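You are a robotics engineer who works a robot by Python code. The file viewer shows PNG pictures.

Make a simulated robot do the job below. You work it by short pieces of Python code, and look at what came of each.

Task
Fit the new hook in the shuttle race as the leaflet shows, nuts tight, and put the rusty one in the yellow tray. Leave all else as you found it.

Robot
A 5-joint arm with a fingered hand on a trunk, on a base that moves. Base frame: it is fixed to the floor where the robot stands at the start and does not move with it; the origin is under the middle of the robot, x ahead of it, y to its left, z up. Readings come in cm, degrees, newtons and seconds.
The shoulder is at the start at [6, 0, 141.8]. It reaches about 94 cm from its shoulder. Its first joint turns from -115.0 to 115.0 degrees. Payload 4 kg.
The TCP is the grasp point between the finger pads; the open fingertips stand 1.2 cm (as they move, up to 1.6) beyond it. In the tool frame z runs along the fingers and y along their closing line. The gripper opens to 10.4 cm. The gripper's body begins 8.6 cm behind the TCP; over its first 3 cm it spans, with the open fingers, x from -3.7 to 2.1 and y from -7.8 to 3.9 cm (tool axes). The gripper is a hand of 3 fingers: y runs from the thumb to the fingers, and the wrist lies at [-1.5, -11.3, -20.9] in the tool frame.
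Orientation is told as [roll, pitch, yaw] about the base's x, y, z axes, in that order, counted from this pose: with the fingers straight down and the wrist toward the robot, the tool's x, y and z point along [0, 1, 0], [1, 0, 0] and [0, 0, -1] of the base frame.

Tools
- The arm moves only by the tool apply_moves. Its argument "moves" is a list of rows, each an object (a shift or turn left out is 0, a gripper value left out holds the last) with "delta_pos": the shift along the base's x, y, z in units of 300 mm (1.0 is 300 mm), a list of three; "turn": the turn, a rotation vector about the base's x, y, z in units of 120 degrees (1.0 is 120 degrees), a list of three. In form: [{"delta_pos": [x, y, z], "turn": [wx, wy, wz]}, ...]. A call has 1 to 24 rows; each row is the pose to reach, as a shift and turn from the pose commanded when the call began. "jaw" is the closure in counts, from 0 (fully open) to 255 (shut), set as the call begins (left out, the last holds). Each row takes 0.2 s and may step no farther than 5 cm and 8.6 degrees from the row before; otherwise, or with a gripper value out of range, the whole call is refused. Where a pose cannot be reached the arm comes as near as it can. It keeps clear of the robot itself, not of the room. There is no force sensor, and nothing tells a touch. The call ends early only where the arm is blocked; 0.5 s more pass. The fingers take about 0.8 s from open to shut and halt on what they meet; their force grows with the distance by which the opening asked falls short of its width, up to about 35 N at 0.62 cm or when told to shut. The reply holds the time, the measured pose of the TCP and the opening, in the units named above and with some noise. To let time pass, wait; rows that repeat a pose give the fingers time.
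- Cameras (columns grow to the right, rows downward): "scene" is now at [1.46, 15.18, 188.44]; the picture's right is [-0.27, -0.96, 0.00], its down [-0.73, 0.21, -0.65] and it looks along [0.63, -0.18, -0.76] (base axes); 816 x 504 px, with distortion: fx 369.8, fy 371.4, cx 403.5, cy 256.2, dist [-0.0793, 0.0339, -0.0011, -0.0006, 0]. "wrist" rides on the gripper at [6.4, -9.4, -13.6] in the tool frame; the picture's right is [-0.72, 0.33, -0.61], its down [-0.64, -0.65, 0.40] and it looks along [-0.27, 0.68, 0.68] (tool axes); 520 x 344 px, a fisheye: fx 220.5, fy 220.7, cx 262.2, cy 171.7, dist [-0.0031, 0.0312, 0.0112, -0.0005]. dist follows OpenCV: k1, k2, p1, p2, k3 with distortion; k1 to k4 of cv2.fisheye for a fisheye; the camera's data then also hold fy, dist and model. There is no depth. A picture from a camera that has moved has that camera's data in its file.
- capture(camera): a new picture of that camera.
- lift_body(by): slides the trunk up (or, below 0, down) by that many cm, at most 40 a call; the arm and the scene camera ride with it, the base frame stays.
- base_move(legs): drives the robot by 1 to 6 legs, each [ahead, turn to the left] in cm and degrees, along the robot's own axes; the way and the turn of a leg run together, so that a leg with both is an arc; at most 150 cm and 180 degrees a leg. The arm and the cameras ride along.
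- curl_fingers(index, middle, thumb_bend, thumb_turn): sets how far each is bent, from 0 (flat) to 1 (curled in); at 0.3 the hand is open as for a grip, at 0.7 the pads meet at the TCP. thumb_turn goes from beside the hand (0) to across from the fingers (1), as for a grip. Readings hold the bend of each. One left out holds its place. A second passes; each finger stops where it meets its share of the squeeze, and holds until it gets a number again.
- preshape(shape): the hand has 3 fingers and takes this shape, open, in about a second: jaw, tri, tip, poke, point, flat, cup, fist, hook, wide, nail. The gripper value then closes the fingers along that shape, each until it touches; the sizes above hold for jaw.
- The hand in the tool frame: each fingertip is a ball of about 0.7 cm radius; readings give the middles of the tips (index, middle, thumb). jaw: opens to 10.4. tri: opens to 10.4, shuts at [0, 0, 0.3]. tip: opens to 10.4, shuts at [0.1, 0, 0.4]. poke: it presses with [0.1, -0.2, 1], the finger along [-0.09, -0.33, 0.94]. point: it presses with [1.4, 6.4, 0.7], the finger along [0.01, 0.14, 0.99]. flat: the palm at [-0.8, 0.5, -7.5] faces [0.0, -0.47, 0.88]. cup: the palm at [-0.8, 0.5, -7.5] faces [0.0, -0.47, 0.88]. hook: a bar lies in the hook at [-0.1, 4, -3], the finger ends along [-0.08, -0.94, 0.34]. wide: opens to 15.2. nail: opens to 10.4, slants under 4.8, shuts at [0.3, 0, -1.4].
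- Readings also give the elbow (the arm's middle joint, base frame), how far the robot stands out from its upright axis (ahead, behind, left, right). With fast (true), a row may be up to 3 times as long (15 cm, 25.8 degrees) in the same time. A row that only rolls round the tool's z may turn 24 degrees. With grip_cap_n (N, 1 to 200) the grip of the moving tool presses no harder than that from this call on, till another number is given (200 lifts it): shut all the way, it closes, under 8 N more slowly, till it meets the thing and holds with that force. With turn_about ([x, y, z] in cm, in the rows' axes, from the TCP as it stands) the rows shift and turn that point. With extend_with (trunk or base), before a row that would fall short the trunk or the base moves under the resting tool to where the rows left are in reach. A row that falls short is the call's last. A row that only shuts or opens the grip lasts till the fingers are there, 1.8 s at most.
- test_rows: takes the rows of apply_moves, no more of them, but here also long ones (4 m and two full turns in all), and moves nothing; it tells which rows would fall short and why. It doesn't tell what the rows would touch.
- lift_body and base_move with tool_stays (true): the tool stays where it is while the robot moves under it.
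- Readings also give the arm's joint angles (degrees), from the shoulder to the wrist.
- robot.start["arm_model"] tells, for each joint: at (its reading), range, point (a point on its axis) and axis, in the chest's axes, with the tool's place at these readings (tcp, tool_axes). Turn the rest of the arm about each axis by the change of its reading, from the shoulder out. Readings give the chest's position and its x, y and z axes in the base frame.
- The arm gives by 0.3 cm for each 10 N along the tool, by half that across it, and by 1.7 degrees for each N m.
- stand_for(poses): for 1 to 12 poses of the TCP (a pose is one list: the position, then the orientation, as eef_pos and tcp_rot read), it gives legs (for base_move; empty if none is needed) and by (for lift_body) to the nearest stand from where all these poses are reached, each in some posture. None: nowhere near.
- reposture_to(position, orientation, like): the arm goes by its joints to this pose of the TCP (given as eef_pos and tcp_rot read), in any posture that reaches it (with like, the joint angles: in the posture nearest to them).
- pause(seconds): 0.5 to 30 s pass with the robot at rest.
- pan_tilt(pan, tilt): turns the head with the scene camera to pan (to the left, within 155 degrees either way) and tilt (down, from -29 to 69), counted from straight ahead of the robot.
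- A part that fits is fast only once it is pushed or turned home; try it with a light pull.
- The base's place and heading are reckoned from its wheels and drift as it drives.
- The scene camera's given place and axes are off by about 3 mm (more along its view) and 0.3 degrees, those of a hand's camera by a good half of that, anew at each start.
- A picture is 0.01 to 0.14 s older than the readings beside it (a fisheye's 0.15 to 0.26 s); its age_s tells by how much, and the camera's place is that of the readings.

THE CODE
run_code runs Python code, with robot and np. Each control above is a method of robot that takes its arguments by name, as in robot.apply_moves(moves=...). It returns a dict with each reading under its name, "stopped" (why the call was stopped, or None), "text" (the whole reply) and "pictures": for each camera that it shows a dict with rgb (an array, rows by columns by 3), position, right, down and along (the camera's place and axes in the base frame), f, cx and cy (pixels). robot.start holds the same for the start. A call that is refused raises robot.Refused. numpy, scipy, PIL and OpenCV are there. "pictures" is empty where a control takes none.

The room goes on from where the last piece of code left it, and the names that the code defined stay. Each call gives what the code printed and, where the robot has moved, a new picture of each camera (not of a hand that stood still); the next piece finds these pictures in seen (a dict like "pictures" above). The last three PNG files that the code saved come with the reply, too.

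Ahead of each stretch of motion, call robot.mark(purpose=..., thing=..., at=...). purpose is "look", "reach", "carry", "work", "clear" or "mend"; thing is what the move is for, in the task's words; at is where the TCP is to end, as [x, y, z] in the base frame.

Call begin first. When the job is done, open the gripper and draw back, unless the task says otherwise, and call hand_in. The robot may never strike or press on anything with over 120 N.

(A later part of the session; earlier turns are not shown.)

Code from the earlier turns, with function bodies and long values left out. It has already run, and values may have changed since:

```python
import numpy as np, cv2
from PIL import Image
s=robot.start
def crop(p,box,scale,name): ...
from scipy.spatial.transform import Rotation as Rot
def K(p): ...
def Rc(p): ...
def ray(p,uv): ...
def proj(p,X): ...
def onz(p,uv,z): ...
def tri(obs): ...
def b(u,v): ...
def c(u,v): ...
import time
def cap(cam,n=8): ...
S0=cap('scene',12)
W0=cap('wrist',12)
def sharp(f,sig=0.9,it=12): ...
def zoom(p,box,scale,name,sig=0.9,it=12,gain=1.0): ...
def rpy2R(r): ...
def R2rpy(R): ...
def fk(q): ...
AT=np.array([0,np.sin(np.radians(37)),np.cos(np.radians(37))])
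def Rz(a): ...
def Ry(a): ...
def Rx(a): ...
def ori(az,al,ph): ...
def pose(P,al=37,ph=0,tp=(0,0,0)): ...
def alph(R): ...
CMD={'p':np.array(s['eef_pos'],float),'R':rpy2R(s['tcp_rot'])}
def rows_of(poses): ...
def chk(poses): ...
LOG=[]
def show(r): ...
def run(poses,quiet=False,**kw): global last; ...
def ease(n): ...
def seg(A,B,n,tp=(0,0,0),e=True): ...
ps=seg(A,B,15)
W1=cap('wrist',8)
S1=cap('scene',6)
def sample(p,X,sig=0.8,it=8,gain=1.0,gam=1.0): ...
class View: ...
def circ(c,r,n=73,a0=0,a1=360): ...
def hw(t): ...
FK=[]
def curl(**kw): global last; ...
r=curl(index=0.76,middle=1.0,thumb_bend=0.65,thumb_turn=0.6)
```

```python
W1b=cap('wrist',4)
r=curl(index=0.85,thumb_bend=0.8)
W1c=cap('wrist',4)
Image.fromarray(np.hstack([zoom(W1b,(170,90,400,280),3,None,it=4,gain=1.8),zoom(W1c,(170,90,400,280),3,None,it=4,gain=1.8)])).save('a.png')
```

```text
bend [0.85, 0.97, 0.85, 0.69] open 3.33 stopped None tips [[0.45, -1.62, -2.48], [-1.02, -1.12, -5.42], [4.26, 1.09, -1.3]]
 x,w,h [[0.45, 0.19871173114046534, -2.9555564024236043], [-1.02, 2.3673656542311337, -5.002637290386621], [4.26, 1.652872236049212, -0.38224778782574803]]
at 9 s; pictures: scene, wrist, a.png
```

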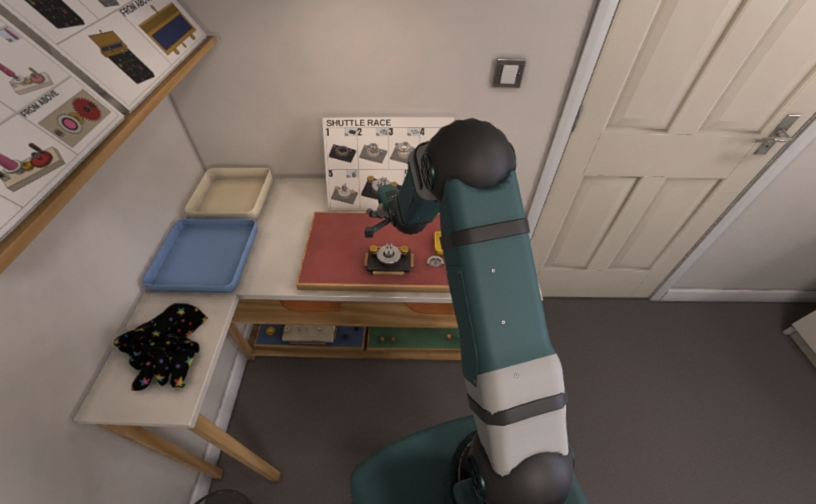

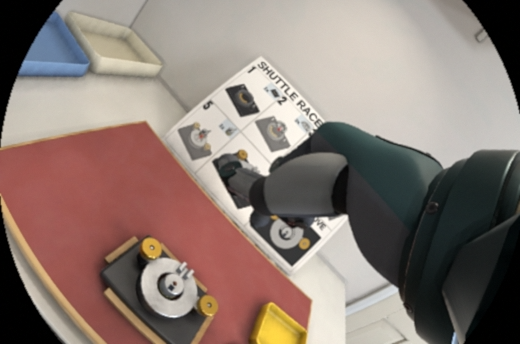

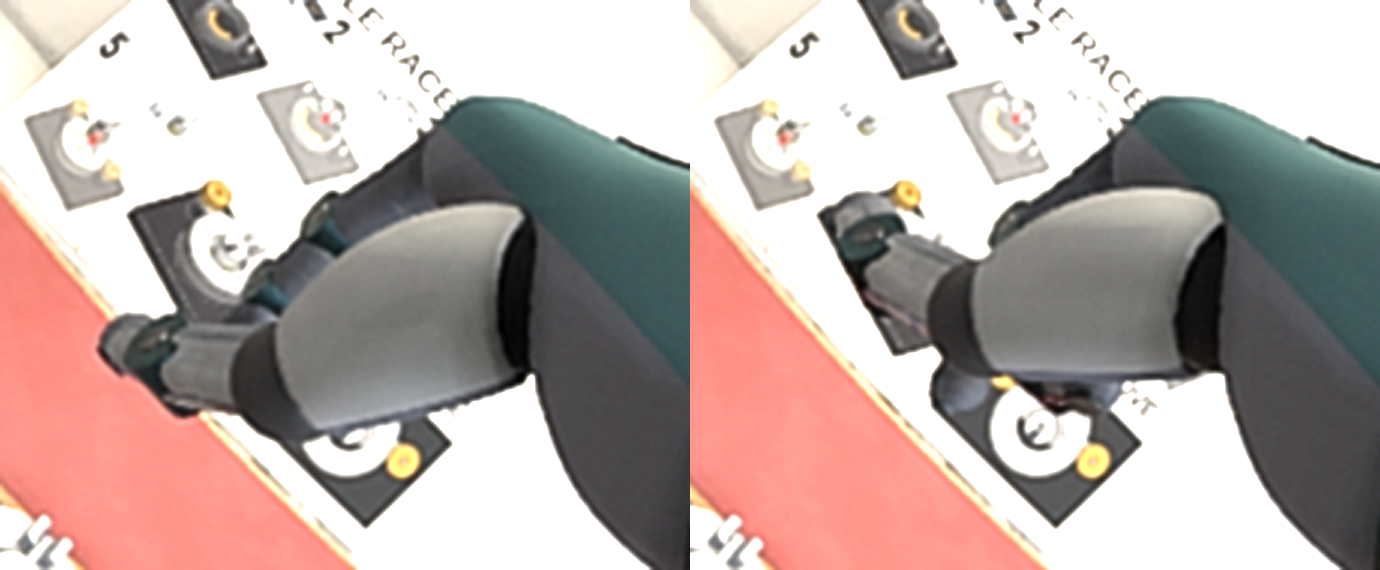

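```python
def intool(p,P=None,R=None):
    "picture with its camera in the tool frame"
    q=dict(p);q['position']=CAMT.copy();q['right'],q['down'],q['along']=CAMR.T;return q
RR=rpy2R([-0.1,-20.9,-1.4])
print(RR.T@(W1['position']-np.array([71.84,-0.01,99.04])),(RR.T@Rc(W1)).T.round(3).tolist())
CAMT=RR.T@(W1['position']-np.array([71.84,-0.01,99.04]));CAMR=RR.T@Rc(W1)
ims=[]
for p,tips in [(W1,s['fingertips']),(W1b,FK[0][1]),(W1c,FK[1][1])]:
    q=intool(p)
    v=View(q,[0.56,2,-3],14,h=12,px=700,mode=(np.array([0,1.,0]),np.array([0,0,1.])),gam=0.55,it=4)
    for y in range(-4,10,2): v.line([[.56,y,-9],[.56,y,3]],(0,120,0))
    for z in range(-8,4,2): v.line([[.56,-5,z],[.56,9,z]],(0,120,0))
    v.dot([[0.56,0,0]],(255,255,0));v.dot(tips,(255,0,0));ims.append(v.im)
Image.fromarray(np.hstack(ims[:2])).save('a.png');Image.fromarray(ims[2]).save('b.png')
```

```text
[  6.23  -9.28 -13.65] [[-0.721, 0.327, -0.611], [-0.64, -0.653, 0.405], [-0.267, 0.683, 0.68]]
at 9 s; pictures: a.png, b.png
```

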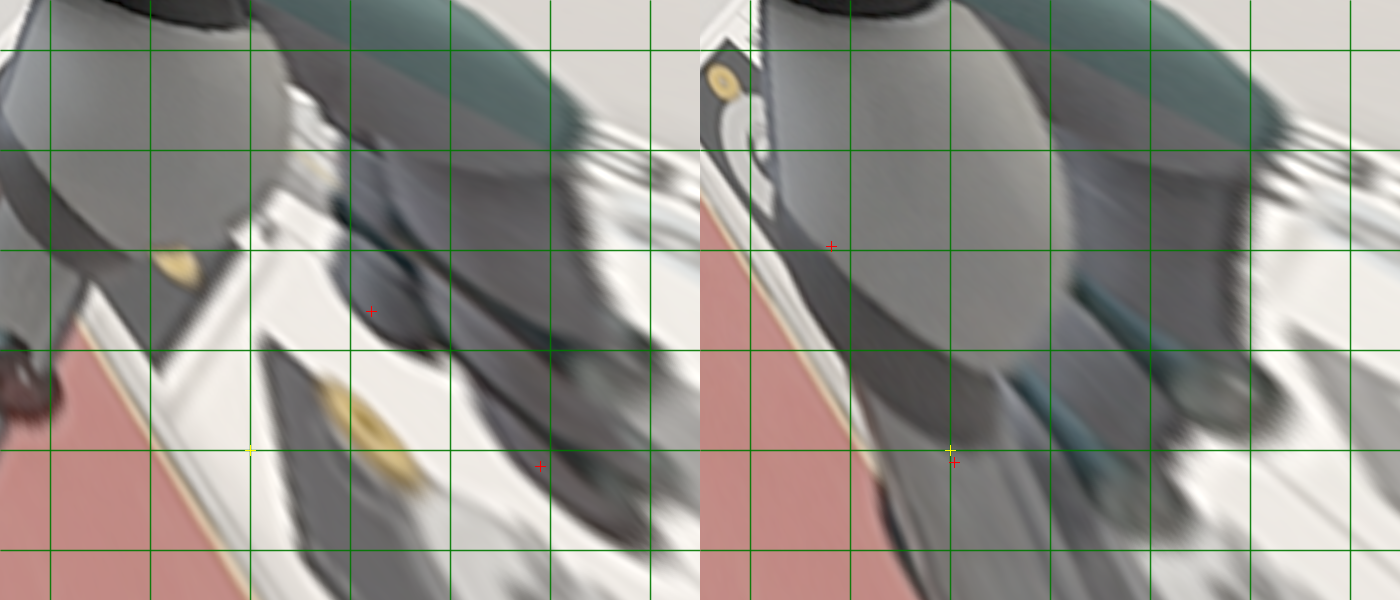

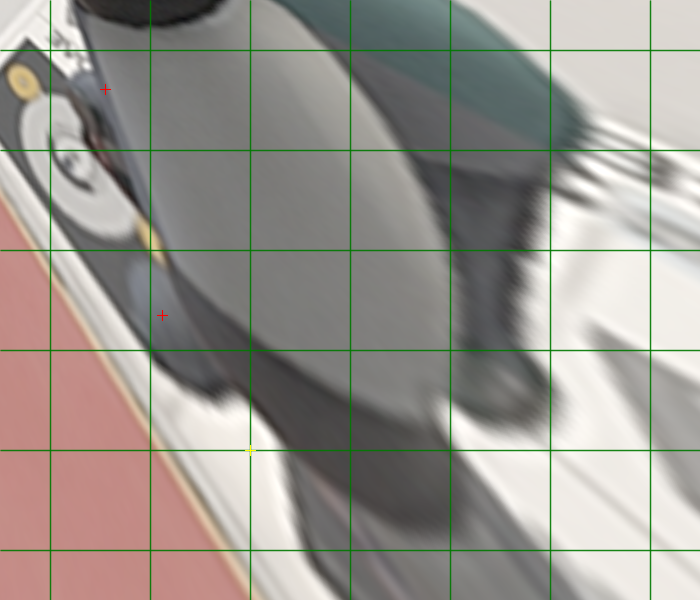

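```python
def hit_dist(p,uv,C): 
    d=ray(p,uv);return np.linalg.norm(np.cross(C-p['position'],d))
V1=View(W1,[70.5,0,85],15,px=1200)
V0=View(W0,[70.5,0,85],18,h=10,px=1200,it=15).save('a.png')
VS=View(S1,[70,-3,85],28,h=16,px=1200)
for n,a1,a2 in [('nutL',(236,414),(270,268)),('nutR',(977,281),(657,278)),('case',(630,422),(462,316)),('ring',(628,492),(462,343))]:
    print(n,tri([V1.ob(*a1),VS.ob(*a2)]))
```

```text
nutL (array([70.6 ,  4.39, 89.1 ]), [array([-1. , -0.7]), array([ 0.4, -0.1])])
nutR (array([68.84, -4.  , 88.14]), [array([ 0.6, -0.2]), array([-0.1,  0.2])])
case (array([69.11,  0.42, 87.96]), [array([-0.5, -0. ]), array([ 0.1, -0.1])])
ring (array([68.58,  0.65, 87.58]), [array([0.6, 0.1]), array([-0.2,  0.1])])
at 9 s; pictures: a.png
```

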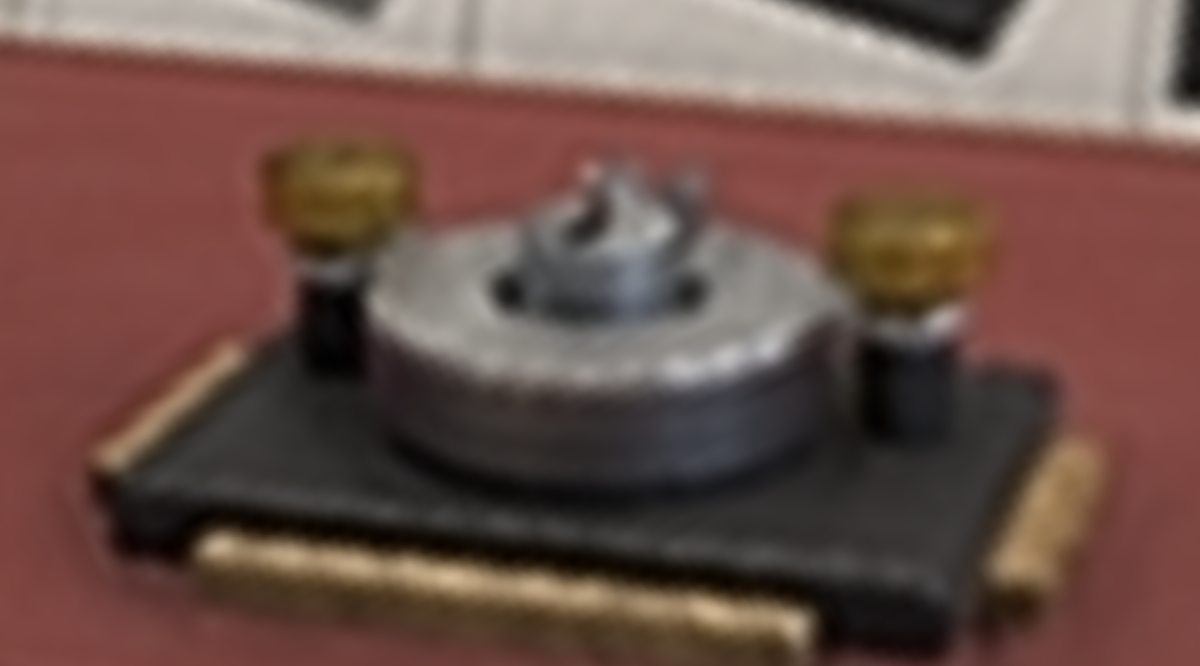

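```python
VS0=View(S0,[70,-3,85],28,h=16,px=1200)
F={'nutL':((238,408),(342,165)),'nutR':((977,278),(913,215)),'case':((630,420),(612,222)),'ring':((628,490),(600,295)),'ribR back':((625,210),(692,178)),'ribL back':((530,225),(612,165))}
PT={}
for n,(a1,a0) in F.items():
    X,e=tri([V1.ob(*a1),V0.ob(*a0)]);PT[n]=X;print(n,X,e)
for n,z,pts in [('nutL',PT['nutL'][2],[(135,430),(342,405)]),('nutR',PT['nutR'][2],[(877,270),(1078,295)]),('case',PT['case'][2],[(528,425),(732,425)]),('ring',PT['ring'][2],[(345,500),(918,500)]),('hole',PT['ring'][2],[(492,480),(765,480)])]:
    a,b_=[V1.onz(*q,z) for q in pts];print(n,np.linalg.norm(a-b_),(a+b_)/2)
for q in [(530,225),(548,298),(625,210),(643,280),(583,255),(603,335)]: print(q,V1.onz(*q,PT['ribR back'][2]))
for q in [(553,340),(638,325)]: print(q,V1.onz(*q,PT['ring'][2]))
```

```text
nutL [71.87  3.96 87.18] [array([0.2, 0.1]), array([-0.1, -0. ])]
nutR [69.29 -4.48 87.27] [array([0.5, 0.1]), array([-0.3,  0. ])]
case [69.71 -0.07 86.98] [array([1.1, 0.3]), array([-0.6, -0. ])]
ring [69.4   0.11 85.96] [array([1.1, 0.3]), array([-0.6, -0.1])]
ribR back [72.42 -1.39 86.82] [array([-0.1, -0. ]), array([0., 0.])]
ribL back [72.68 -0.19 86.95] [array([-0.3, -0.1]), array([0.2, 0. ])]
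nutL 2.363969424434468 [71.74  4.03 87.18]
nutR 2.372286811742791 [69.21 -4.38 87.27]
case 2.3503328224179985 [69.61  0.09 86.98]
ring 6.778334487539994 [69.23  0.27 85.96]
hole 3.2466862810994352 [69.48  0.17 85.96]
(530, 225) [72.78 -0.27 86.82]
(548, 298) [71.72  0.05 86.82]
(625, 210) [72.42 -1.4  86.82]
(643, 280) [71.4  -1.09 86.82]
(583, 255) [72.08 -0.62 86.82]
(603, 335) [70.94 -0.28 86.82]
(553, 340) [71.67  0.02 85.96]
(638, 325) [71.36 -1.01 85.96]
at 9 s; pictures: none, as the robot has not moved
```

```python
from scipy.optimize import least_squares
def level(P,yaw,tp=(0,0,0),lt=(0,1,0)):
    "alpha, phi for which the pinch line lt is level with this absolute yaw"
    lt=np.array(lt,float)/np.linalg.norm(lt)
    def f(x):
        l=pose(P,x[0],x[1],tp)[1]@lt
        return [l[2]*57.3,np.degrees(np.arctan2(l[1],l[0]))-yaw]
    o=least_squares(f,[40,-yaw]);assert o.cost<1e-6
    return o.x
for y in [-31,0,15,31,35]:
    al,ph=level([69.6,0,86.7],y);p,R=pose([69.6,0,86.7],al,ph);print(y,al,ph,R2rpy(R),np.degrees(np.arccos(-R[2,2])),p+R@CAMT)
r=robot.preshape(shape='tip');show(r)
```

```text
-31 42.9789830824713 36.03261210610408 [ 23.64   0.   -31.  ] 23.642254674585967 [ 61.76   4.98 101.7 ]
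0 37.01071904714446 -1.598485743670227 [-0.96  0.    0.  ] 0.9621519490330778 [ 60.32   6.46 100.24]
15 38.590840269672476 -19.21844941035243 [-11.85   0.    15.  ] 11.848335683425269 [58.33  6.19 98.78]
31 44.0573996629388 -38.85233908777115 [-25.86   0.    31.  ] 25.86306393261064 [55.69  5.13 96.27]
35 46.37909321320754 -44.10016242116678 [-30.25   0.    35.  ] 30.250849729583067 [54.97  4.72 95.35]
t 10.2 stopped None pos [71.76, -0.07, 99.04] rot [-0.1, -20.9, -1.4] open 9.19 tips [[0.02, 5.43, 0.32], [-0.93, -0.38, -4.75], [0.41, -5.84, 0.21]] bend [0.33, 0.93, 0.33, 0.95] q [1.4, 42.2, 0.0, 105.3, 0.0, -25.4, 0.0]
  cmd [72.  0. 99.] [  0.   -21.    -1.32] err [-0.24 -0.07  0.04] [-0.09  0.1  -0.12]
at 10 s; pictures: scene, wrist
```

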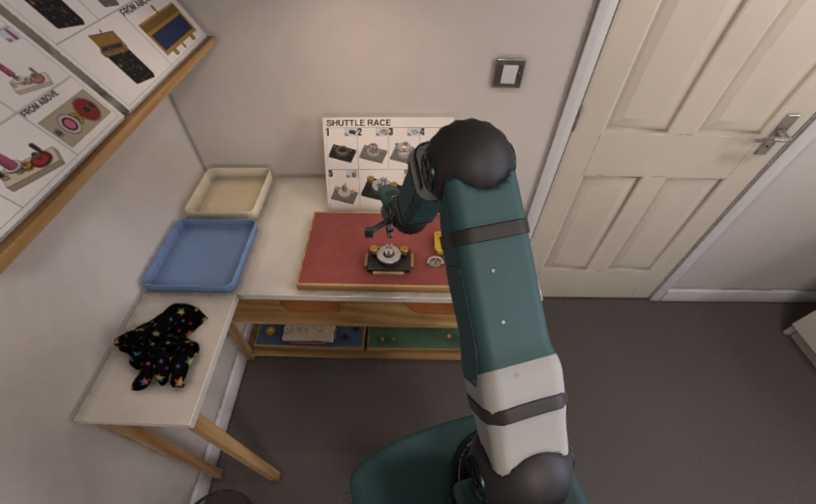

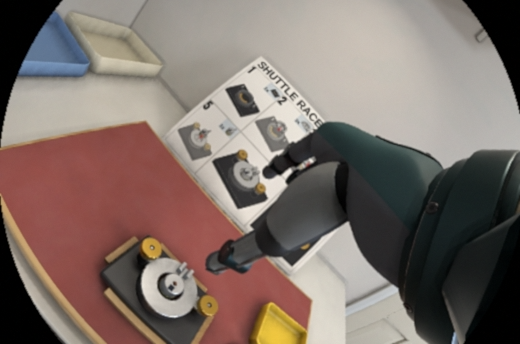

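```python
print(seen['wrist']['position'],W1['position'],W1b['position'],W1c['position'])
CUR=[72,0,99,58,0]
def go(B,n=None,tp=(0,0,0),**kw):
    global CUR
    A=list(CUR);A[:3]=CMD['p']+CMD['R']@np.array(tp,float)
    if n is None:
        n=1
        while True:
            m=chk(seg(A,B,n,tp))[1]
            if m[0]<4.5 and m[1]<8: break
            n+=1
    r=run(seg(A,B,n,tp),**kw);CUR=list(B);return r
def tcp_from_cam(p):
    R=Rc(p)@CAMR.T;return p['position']-R@CAMT,R
robot.mark(purpose='reach',thing='bobbin case',at=[69.8,0,92])
r=go([69.8,0,92,37,0],n=6,jaw=165)
W2=cap('wrist',8);print(tcp_from_cam(W2)[0],R2rpy(tcp_from_cam(W2)[1]))
V2=View(W2,[70,0,86],14,px=1200).save('a.png')
View(W2,[65.5,-12.7,83],10,px=900).save('b.png')
```

```text
[ 58.38   6.64 108.38] [ 58.46   6.57 108.47] [ 58.38   6.63 108.39] [ 58.39   6.63 108.38]
t 12.2 stopped None pos [69.61, -0.28, 92.03] rot [-0.1, 0.3, -1.4] open 3.61 tips [[-0.05, 2.56, 0.43], [-0.83, -0.35, -4.68], [0.01, -2.56, 0.33]] bend [0.56, 0.93, 0.56, 1.0] q [1.5, 49.1, 0.0, 94.1, 0.0, 0.0, -0.1]
  cmd [69.8  0.  92. ] [ 0.    0.   -1.36] err [-0.19 -0.28  0.03] [-0.09  0.3  -0.04]
  extra: ["joints allow a turn about the tool's z of: [0.0, 0.0]"]
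[69.48 -0.11 92.11] [-0.2   0.12 -1.41]
at 12 s; pictures: scene, wrist, a.png, b.png
```

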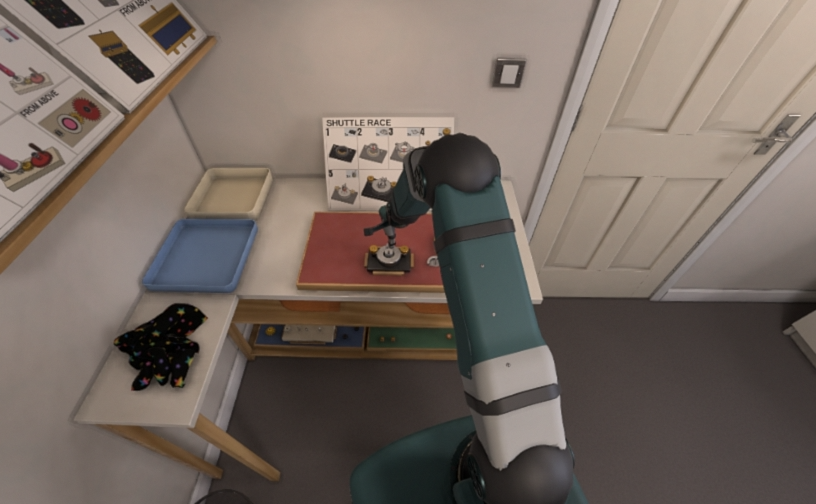

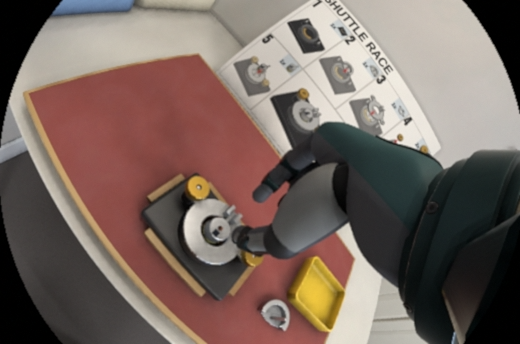

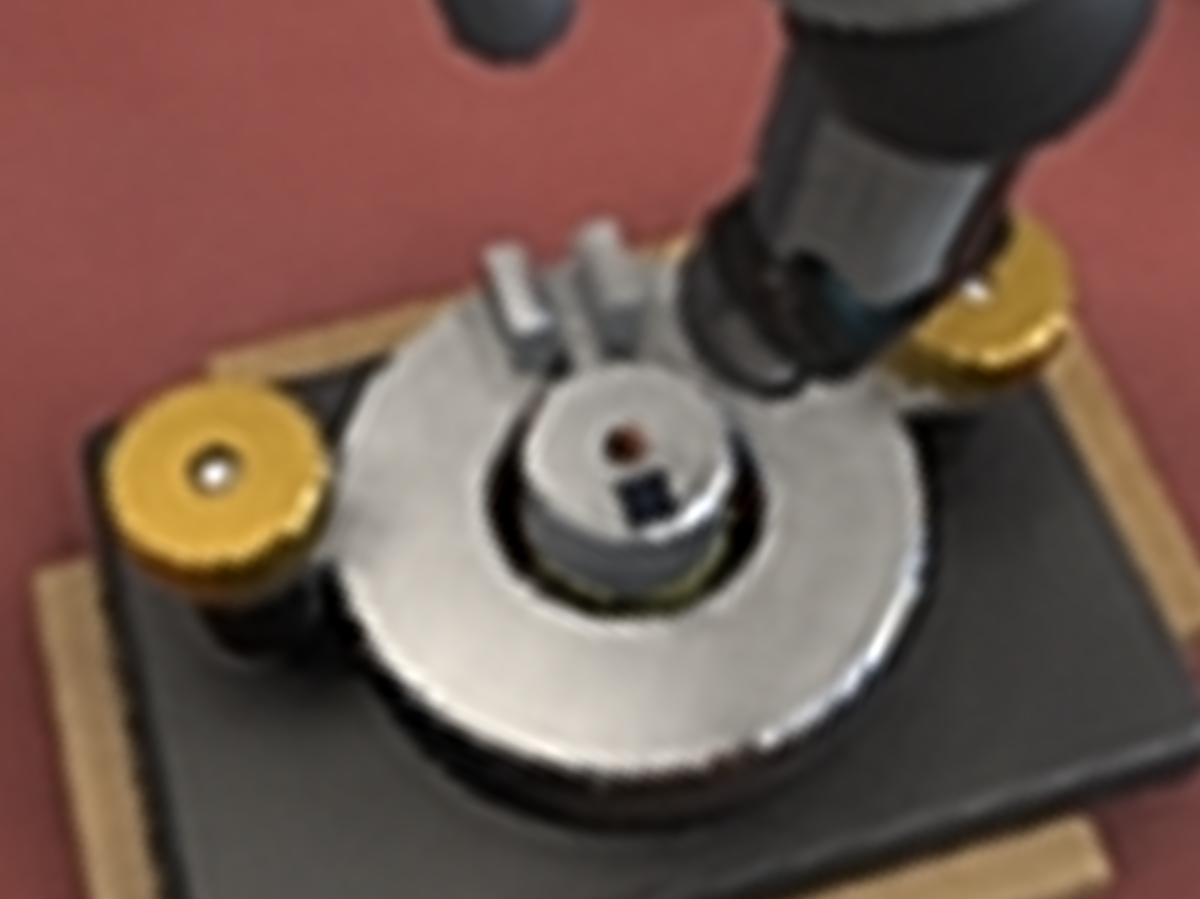

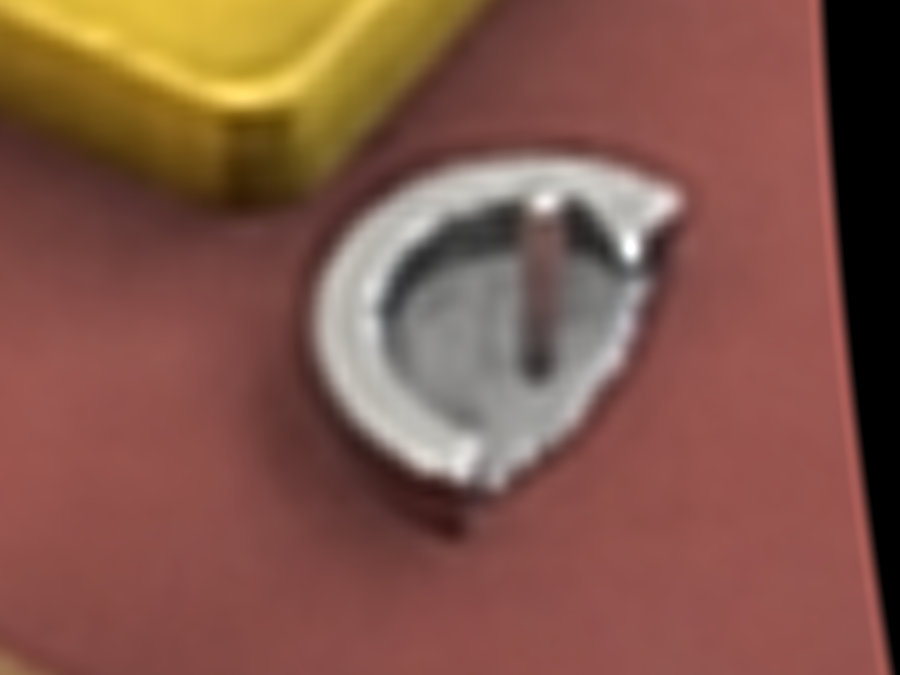

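```python
PAIRS=[(s['eef_pos'],s['tcp_rot'],s['pictures']['wrist'])]
def addpair(r):
    if 'wrist' in r['pictures']: PAIRS.append((r['eef_pos'],r['tcp_rot'],{k:v for k,v in r['pictures']['wrist'].items() if k!='rgb'}))
addpair(last)
_run=run
def run(poses,quiet=False,**kw):
    global last
    r=robot.apply_moves(moves=rows_of(poses),**kw)
    CMD['p'],CMD['R']=poses[-1][0].copy(),poses[-1][1].copy()
    last=r;LOG.append({k:v for k,v in r.items() if k!='pictures'});addpair(r)
    if not quiet or r['stopped']:
        show(r)
        if 'wrist' in r['pictures']:
            p,R=tcp_from_cam(r['pictures']['wrist']);print('  by camera',p,'err',p-CMD['p'],Rot.from_matrix(R@CMD['R'].T).as_rotvec(degrees=True))
    extra=[l for l in r['text'].split('\n') if l.split(':')[0] not in s and not l.startswith('joints allow')]
    if extra: print('  extra:',extra)
    return r
P=[69.7,0.1,89.6];al,ph=level(P,31)
robot.mark(purpose='reach',thing='bobbin case',at=P)
r=go([*P,al,ph],n=8)
W3=cap('wrist',8);print(W3['position'],r['pictures']['wrist']['position'])
V3=View(W3,[70,0,86],14,px=1200).save('a.png')
for p,rr,w in PAIRS:
    R=rpy2R(rr);print(R.T@(w['position']-p),Rot.from_matrix(R.T@Rc(w)@CAMR.T).as_rotvec(degrees=True))
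```

```text
t 14.2 stopped None pos [69.66, -0.03, 89.67] rot [-25.9, 0.1, 31.0] open 3.61 tips [[-0.05, 2.56, 0.43], [-0.83, -0.35, -4.68], [0.01, -2.56, 0.33]] bend [0.55, 0.93, 0.56, 1.0] q [-0.9, 51.5, 0.0, 98.4, 0.0, -13.9, -38.9]
  cmd [69.7  0.1 89.6] [-25.77   0.    31.  ] err [-0.04 -0.13  0.07] [-0.16  0.02  0.  ]
Traceback (most recent call last):
  File "code15", line 22, in <module>
    W3=cap('wrist',8);print(W3['position'],r['pictures']['wrist']['position'])
                                           ~~~~~~~~~~~~~^^^^^^^^^
KeyError: 'wrist'
at 14 s; pictures: scene, wrist
```

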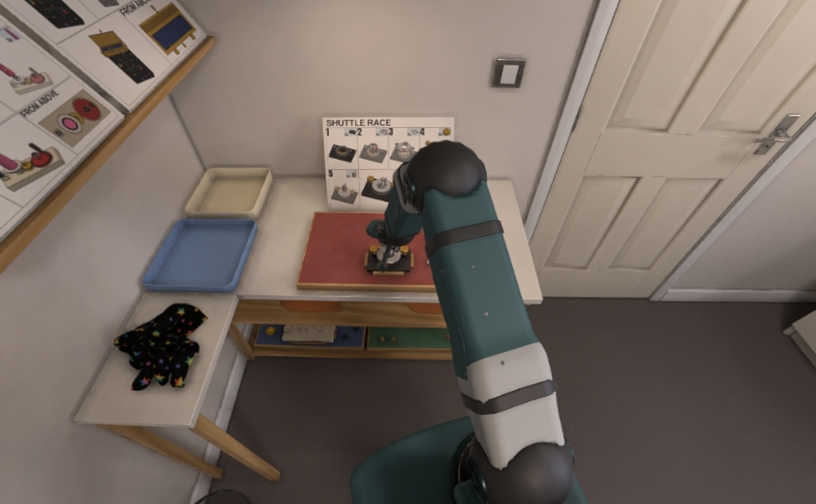

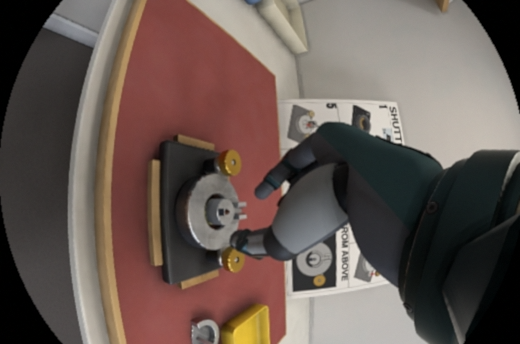

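```python
print(W3['position'],seen['wrist']['position'])
PAIRS=[(s['eef_pos'],s['tcp_rot'],W0),([71.84,-0.01,99.04],[-0.1,-20.9,-1.4],W1),([71.83,-0.02,98.99],[-0.1,-20.9,-1.4],W1b),([71.76,-0.07,99.04],[-0.1,-20.9,-1.4],W1c),([69.61,-0.28,92.03],[-0.1,0.3,-1.4],W2),([69.66,-0.03,89.67],[-25.9,0.1,31.0],W3)]
def run(poses,quiet=False,**kw):
    global last,LW
    r=robot.apply_moves(moves=rows_of(poses),**kw)
    CMD['p'],CMD['R']=poses[-1][0].copy(),poses[-1][1].copy()
    last=r;LW=robot.capture(camera='wrist')['pictures']['wrist']
    w={k:v for k,v in LW.items() if k!='rgb'};PAIRS.append((r['eef_pos'],r['tcp_rot'],w))
    LOG.append(({k:v for k,v in r.items() if k!='pictures'},CMD['p'].copy(),CMD['R'].copy(),w))
    if not quiet or r['stopped']:
        show(r)
        p,R=tcp_from_cam(LW);print('  by camera',p,'err',p-CMD['p'],Rot.from_matrix(R@CMD['R'].T).as_rotvec(degrees=True))
    extra=[l for l in r['text'].split('\n') if l.split(':')[0] not in s and not l.startswith('joints allow')]
    if extra: print('  extra:',extra)
    return r
V3=View(W3,[70,0,86],14,px=1200).save('a.png')
for p,rr,w in PAIRS:
    R=rpy2R(rr);print(R.T@(w['position']-p),Rot.from_matrix(R.T@Rc(w)@CAMR.T).as_rotvec(degrees=True))
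View(W3,[65.5,-12.7,83],10,px=900).save('b.png')
```

```text
[55.48  5.09 99.16] [55.48  5.09 99.16]
[  6.24  -9.39 -13.65] [-0.08 -0.24  0.11]
[  6.23  -9.28 -13.65] [0. 0. 0.]
[  6.3   -9.36 -13.65] [-0.06 -0.06 -0.04]
[  6.35  -9.31 -13.56] [-0.06 -0.06 -0.04]
[  6.42  -9.46 -13.69] [-0.18 -0.1   0.01]
[  6.38  -9.53 -13.63] [-0.08 -0.18  0.06]
at 14 s; pictures: a.png, b.png
```

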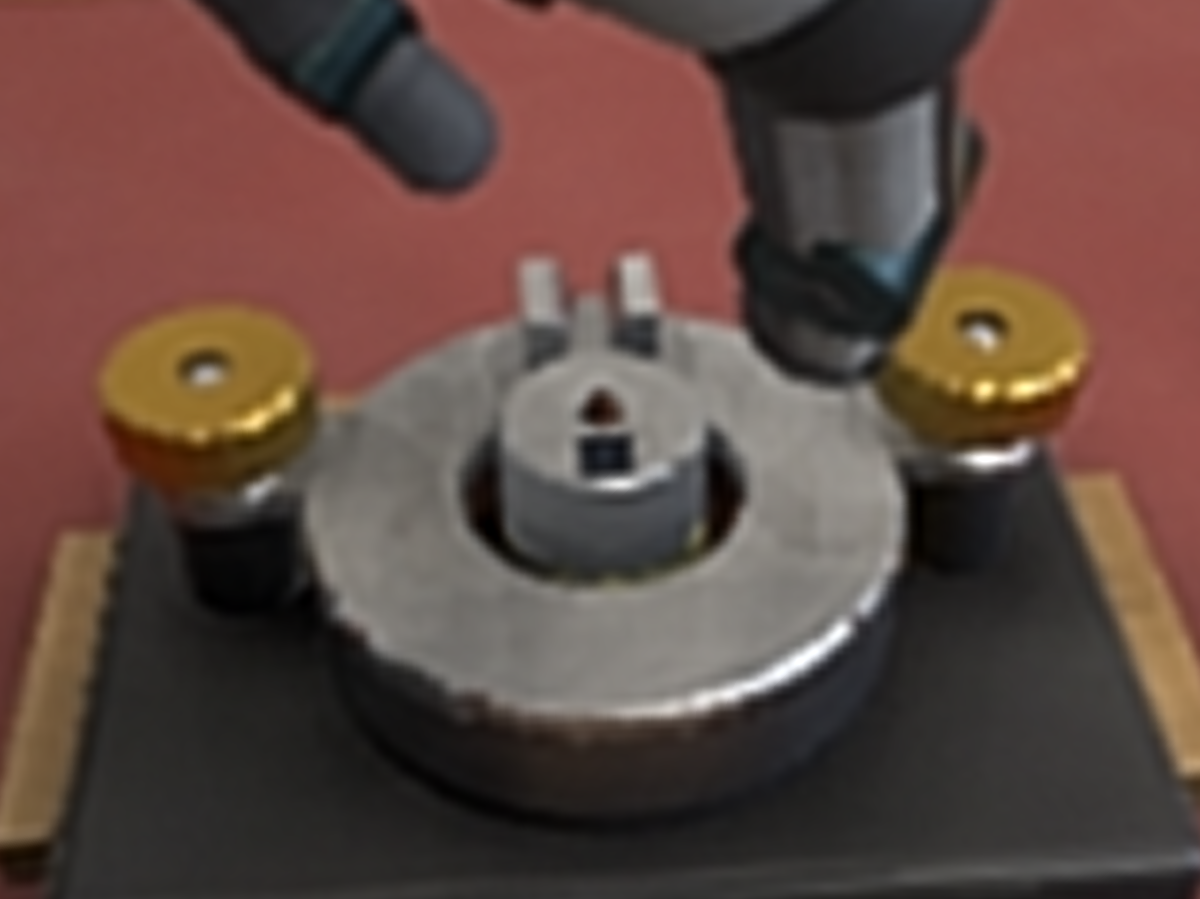

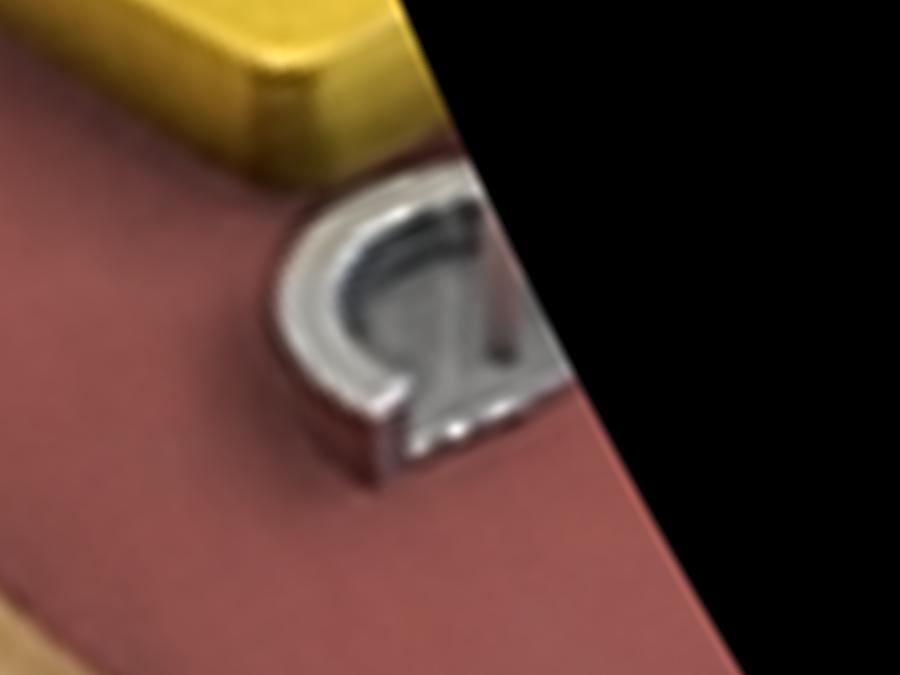

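```python
from scipy.ndimage import map_coordinates, gaussian_filter1d
def upd_cam():
    global CAMT,CAMR
    CAMT=np.mean([rpy2R(rr).T@(w['position']-p) for p,rr,w in PAIRS],0)
    CAMR=Rot.from_matrix(np.array([rpy2R(rr).T@Rc(w) for p,rr,w in PAIRS])).mean().as_matrix()
upd_cam();print(CAMT)
EXT=np.zeros(6)
def fix(p,e=None):
    "picture with the mount correction applied"
    if p['model']!='fisheye': return p
    e=EXT if e is None else e
    q=dict(p);R=Rc(p);U,_,Vt=np.linalg.svd(R);R=U@Vt
    q['position']=p['position']+R@e[:3];q['right'],q['down'],q['along']=(R@Rot.from_rotvec(np.radians(e[3:])).as_matrix()).T
    return q
def edges(p,X,rng=1.8,minc=6):
    "sub-pixel edge points near the projected curve X"
    f=p.setdefault('sh',sharp(p.get('f32',p['rgb']),0.7,4))
    uv=proj(fix(p),X);t=np.gradient(uv,axis=0);t/=np.linalg.norm(t,axis=1)[:,None];n=np.c_[t[:,1],-t[:,0]]
    ss=np.arange(-rng-1,rng+1.01,0.1);Q=uv[:,None]+n[:,None]*ss[None,:,None]
    I=np.stack([map_coordinates(f[...,k],[Q[...,1],Q[...,0]],order=3,mode='nearest') for k in range(3)],-1)
    G=np.linalg.norm(gaussian_filter1d(I,3,axis=1,order=1),axis=2)*10
    G[:,:10]=0;G[:,-10:]=0;k=G.argmax(1);ok=(k>10)&(k<len(ss)-11)&(G.max(1)>minc)
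    ok&=(uv[:,0]>3)&(uv[:,0]<f.shape[1]-4)&(uv[:,1]>3)&(uv[:,1]<f.shape[0]-4)
    return Q[np.arange(len(uv)),k][ok]
def cres(p,uv,c,r):
    X=onz(p,uv,c[2]);d=X[:,:2]-c[:2];Y=np.c_[c[:2]+d/np.linalg.norm(d,axis=1)[:,None]*r,X[:,2]]
    n=d/np.linalg.norm(d,axis=1)[:,None];T=Y+0.01*np.c_[-n[:,1],n[:,0],0*n[:,0]]
    a=proj(p,Y);t=proj(p,T)-a;t/=np.linalg.norm(t,axis=1)[:,None]
    return (uv-a)[:,0]*t[:,1]-(uv-a)[:,1]*t[:,0]
def arc(p,c,r,a0,a1,n=None):
    "angles counted from the direction away from the camera, positive to the left"
    az=np.degrees(np.arctan2(c[1]-p['position'][1],c[0]-p['position'][0]))
    return circ(c,r,n or max(8,int(abs(a1-a0)*r/9)),az+a0,az+a1)
F={'nutL':[(238,408),(342,165),(218,470),(207,368)],'nutR':[(977,278),(913,215),(975,283),(980,325)],'case':[(630,420),(612,222),(627,445),(603,415)]}
for n,q in F.items():
    print(n,tri([v.ob(*u) for v,u in zip([V1,V0,V2,V3],q)]))
```

```text
[  6.32  -9.39 -13.64]
nutL (array([71.66,  4.01, 87.18]), [array([-0.9,  1.2]), array([-0.6,  0.1]), array([ 0.6, -1.2]), array([1.4, 1.3])])
nutR (array([69.06, -4.39, 87.35]), [array([-0.2,  1.4]), array([-0.6, -0.1]), array([ 1.1, -2. ]), array([-0.3,  1.3])])
case (array([69.55,  0.01, 86.98]), [array([0.1, 1.1]), array([-1.,  0.]), array([ 0.9, -1. ]), array([1. , 1.3])])
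at 14 s; pictures: none, as the robot has not moved
```

```python
def shift(p,q,box):
    x0,y0,x1,y1=box
    a=cv2.cvtColor(p.get('f32',p['rgb']).astype(np.float32),cv2.COLOR_RGB2GRAY)[y0:y1,x0:x1];b_=cv2.cvtColor(q.get('f32',q['rgb']).astype(np.float32),cv2.COLOR_RGB2GRAY)[y0:y1,x0:x1]
    M=np.eye(2,3,dtype=np.float32);cc,M=cv2.findTransformECC(a,b_,M,cv2.MOTION_TRANSLATION,(3,100,1e-6),None,3);return M[:,2]
for q in [W1b,W1c]:
    print(shift(W1,q,(110,235,200,320)),proj(q,[69.5,0,86])-proj(W1,[69.5,0,86]),shift(W1,q,(60,10,160,85)),q['age_s'])
print(W1['age_s'],W2['age_s'],W3['age_s'])
time.sleep(2);W3b=cap('wrist',4);print(shift(W3,W3b,(150,140,240,280)),W3b['position'],W3b['age_s'])
```

```text
[ 0.53 -0.51] [ 0.66 -0.37] [ 0.26 -0.65] 0.231
[ 0.56 -0.5 ] [ 0.66 -0.33] [ 0.3  -0.63] 0.229
0.225 0.227 0.242
[ 0. -0.] [55.48  5.09 99.16] 0.242
at 14 s; pictures: none, as the robot has not moved
```

```python
r=robot.pause(seconds=0.5);show(r)
W3c=cap('wrist',8);PAIRS.append((r['eef_pos'],r['tcp_rot'],W3c))
print(shift(W3,W3c,(150,140,240,280)),proj(W3c,[69.5,0,86])-proj(W3,[69.5,0,86]),W3c['position'],W3c['age_s'])
```

```text
t 14.7 stopped None pos [69.68, -0.03, 89.68] rot [-25.8, 0.1, 31.0] open 3.61 tips [[-0.05, 2.56, 0.43], [-0.83, -0.35, -4.68], [0.01, -2.56, 0.33]] bend [0.55, 0.93, 0.56, 1.0] q [-0.9, 51.5, 0.0, 98.4, 0.0, -13.9, -38.8]
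  cmd [69.7  0.1 89.6] [-25.77   0.    31.  ] err [-0.02 -0.13  0.08] [-0.08  0.07  0.  ]
[ 0.63 -1.4 ] [-0.19 -0.01] [55.5   5.09 99.18] 0.251
at 15 s; pictures: scene, wrist
```

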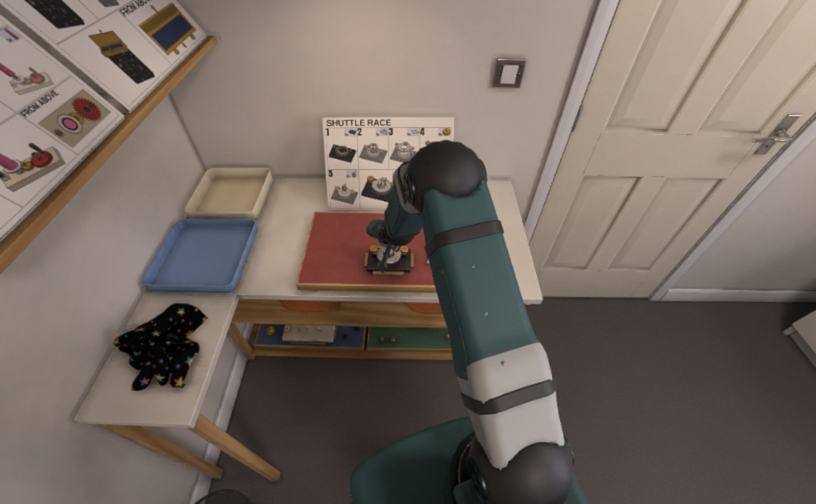

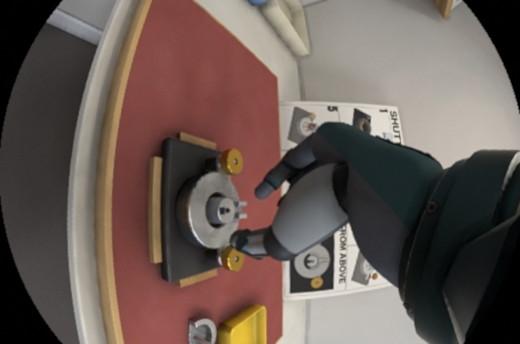

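```python
upd_cam()
C={'nutL':[71.7,4.0,87.2,1.2],'nutR':[69.15,-4.4,87.25,1.2],'case':[69.55,0.05,86.95,1.18],'ring':[69.45,0.1,85.9,3.4],'hole':[69.45,0.1,85.9,1.62]}
ARCS=[(W1b,'nutL',-100,100),(W1b,'nutL',130,230),(W1b,'nutR',-100,100),(W1b,'nutR',130,230),(W1b,'case',-100,-30),(W1b,'case',40,230),(W1b,'ring',-50,-20),(W1b,'ring',35,65),(W1b,'ring',100,200),(W1b,'hole',70,290),
      (W3c,'nutL',-90,90),(W3c,'nutL',130,230),(W3c,'nutR',-90,20),(W3c,'nutR',130,230),(W3c,'case',40,230),(W3c,'ring',25,55),(W3c,'ring',-35,-20),(W3c,'ring',100,200),(W3c,'hole',70,290),
      (W0,'nutL',-70,70),(W0,'nutR',-70,70),(W0,'ring',100,200)]
def fitC(C,ARCS,its=3,ext=False,tie=()):
    global EXT
    names=[n for n in C if any(a[1]==n for a in ARCS)]
    for it in range(its):
        E=[(p,n,edges(p,arc(p,C[n][:3],C[n][3],a0,a1))) for p,n,a0,a1 in ARCS];E=[e for e in E if len(e[2])>1]
        def f(x):
            e=x[-6:] if ext else EXT;D={n:x[4*i:4*i+4] for i,n in enumerate(names)}
            o=[cres(fix(p,e),uv,D[n][:3],D[n][3]) for p,n,uv in E]
            for a,b_,idx in tie: o.append(300*(D[a][idx]-D[b_][idx]))
            if ext: o.append(e/np.array([.17]*3+[.17]*3)*1.0)
            return np.concatenate(o)
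        o=least_squares(f,np.r_[np.concatenate([C[n] for n in names]),EXT if ext else []],loss='soft_l1',f_scale=0.4)
        for i,n in enumerate(names): C[n]=o.x[4*i:4*i+4]
        if ext: EXT=o.x[-6:]
    print('rms',np.sqrt(np.mean(o.fun**2)),'ext',EXT)
    for n in names: print(' ',n,np.round(C[n],3))
    return C
C=fitC(C,ARCS,tie=[('ring','hole',slice(0,3))])
ims=[]
for p in [W1b,W3c]:
    v=View(fix(p),[70,0,86],13,h=8.5,px=1200)
    for n in C: v.line(circ(C[n][:3],C[n][3]))
    ims.append(v.im)
Image.fromarray(np.vstack(ims)).save('a.png')
```

```text
rms 0.5964466298384865 ext [0. 0. 0. 0. 0. 0.]
  nutL [71.9   4.12 87.07  1.18]
  nutR [69.31 -4.47 87.05  1.19]
  case [69.58  0.15 87.01  1.16]
  ring [69.68  0.13 85.84  3.44]
  hole [69.68  0.13 85.84  1.6 ]
at 15 s; pictures: a.png
```

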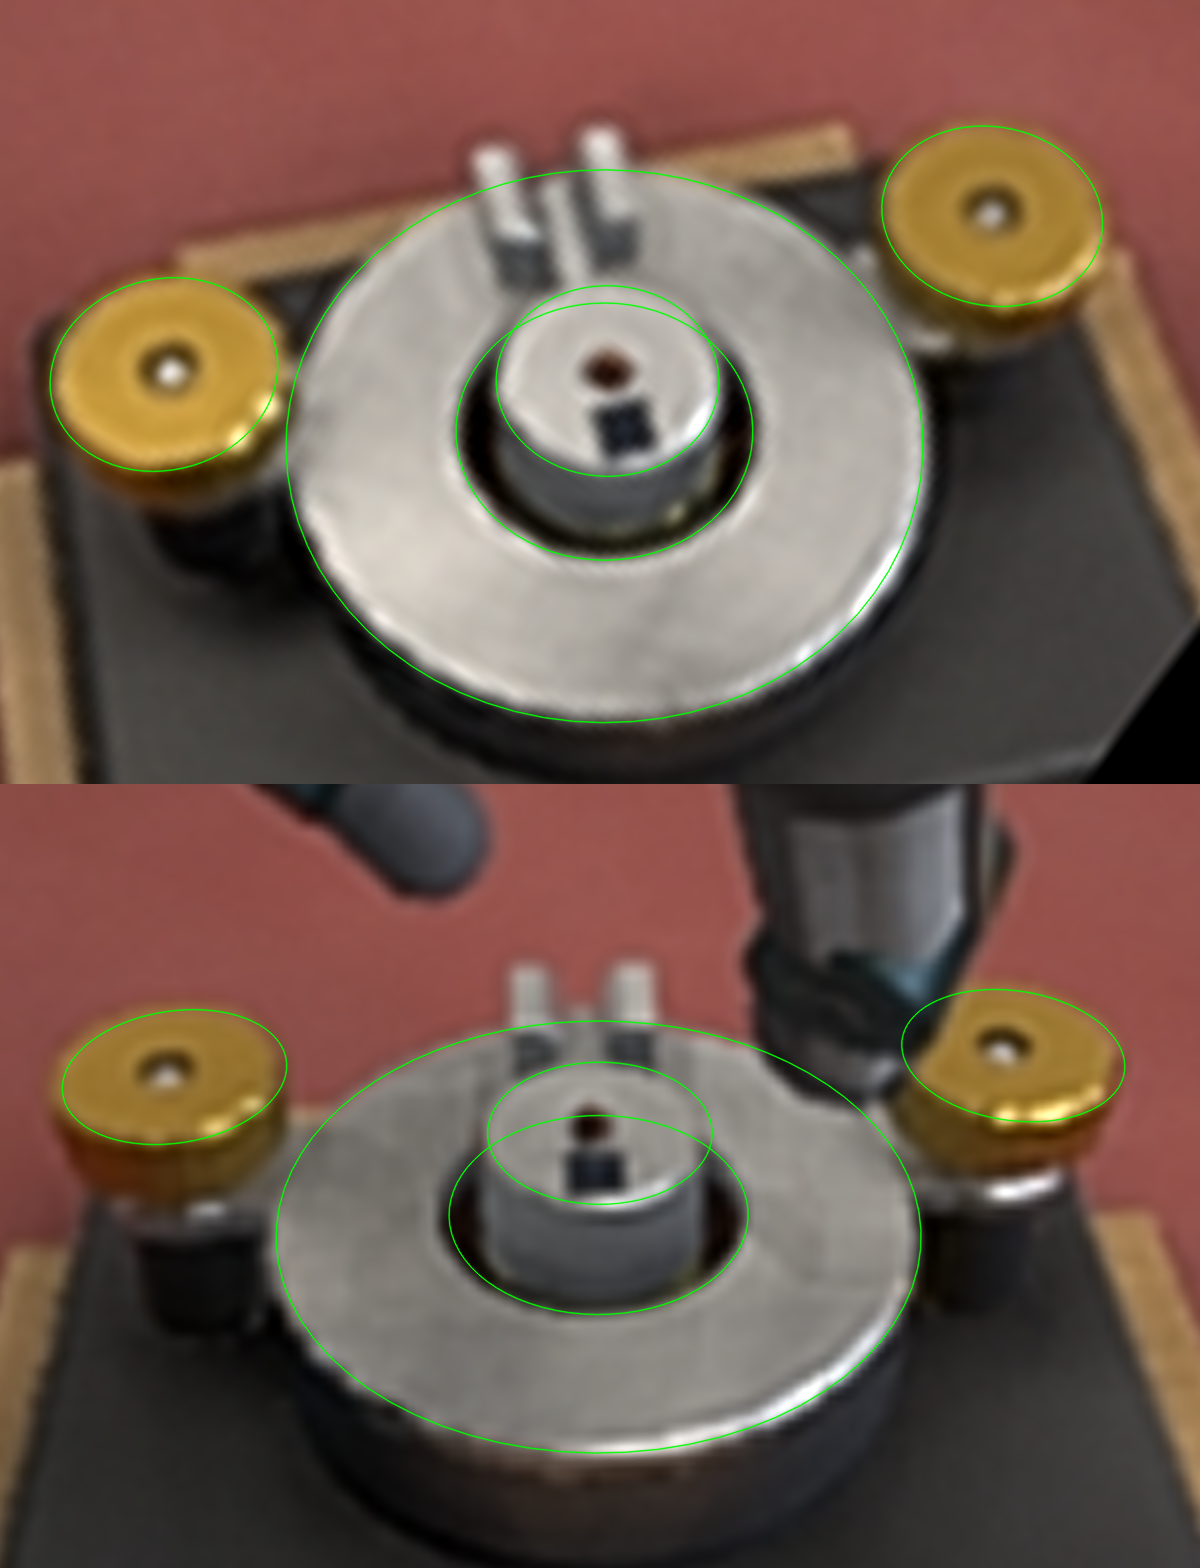

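```python
C=fitC(C,ARCS,ext=True,tie=[('ring','hole',slice(0,3))])
def ball(v,c,r,col=(255,0,0)):
    c=np.array(c,float);t=np.linspace(0,2*np.pi,50);d=c-v.p['position'];d/=np.linalg.norm(d);a=np.cross(d,[0.01,0.02,1]);a/=np.linalg.norm(a);b_=np.cross(d,a)
    v.line(c+r*(np.cos(t)[:,None]*a+np.sin(t)[:,None]*b_),col)
def tipsW(p,tips=None):
    P,R=tcp_from_cam(p);return P+np.array(last['fingertips'] if tips is None else tips)@R.T
ims=[]
for p in [W1b,W3c]:
    v=View(fix(p),[70,0,86.8],13,h=8.5,px=1200)
    for n in C: v.line(circ(C[n][:3],C[n][3]))
    if p is W3c:
        for t in tipsW(p): ball(v,t,0.7)
    ims.append(v.im)
Image.fromarray(np.vstack(ims)).save('a.png')
```

```text
rms 0.46213742845394346 ext [ 0.02  0.12 -0.02  0.03 -0.2   0.23]
  nutL [71.72  4.12 87.15  1.18]
  nutR [69.11 -4.37 87.14  1.18]
  case [69.55  0.13 86.91  1.13]
  ring [69.53  0.16 85.9   3.4 ]
  hole [69.53  0.16 85.9   1.61]
at 15 s; pictures: a.png
```

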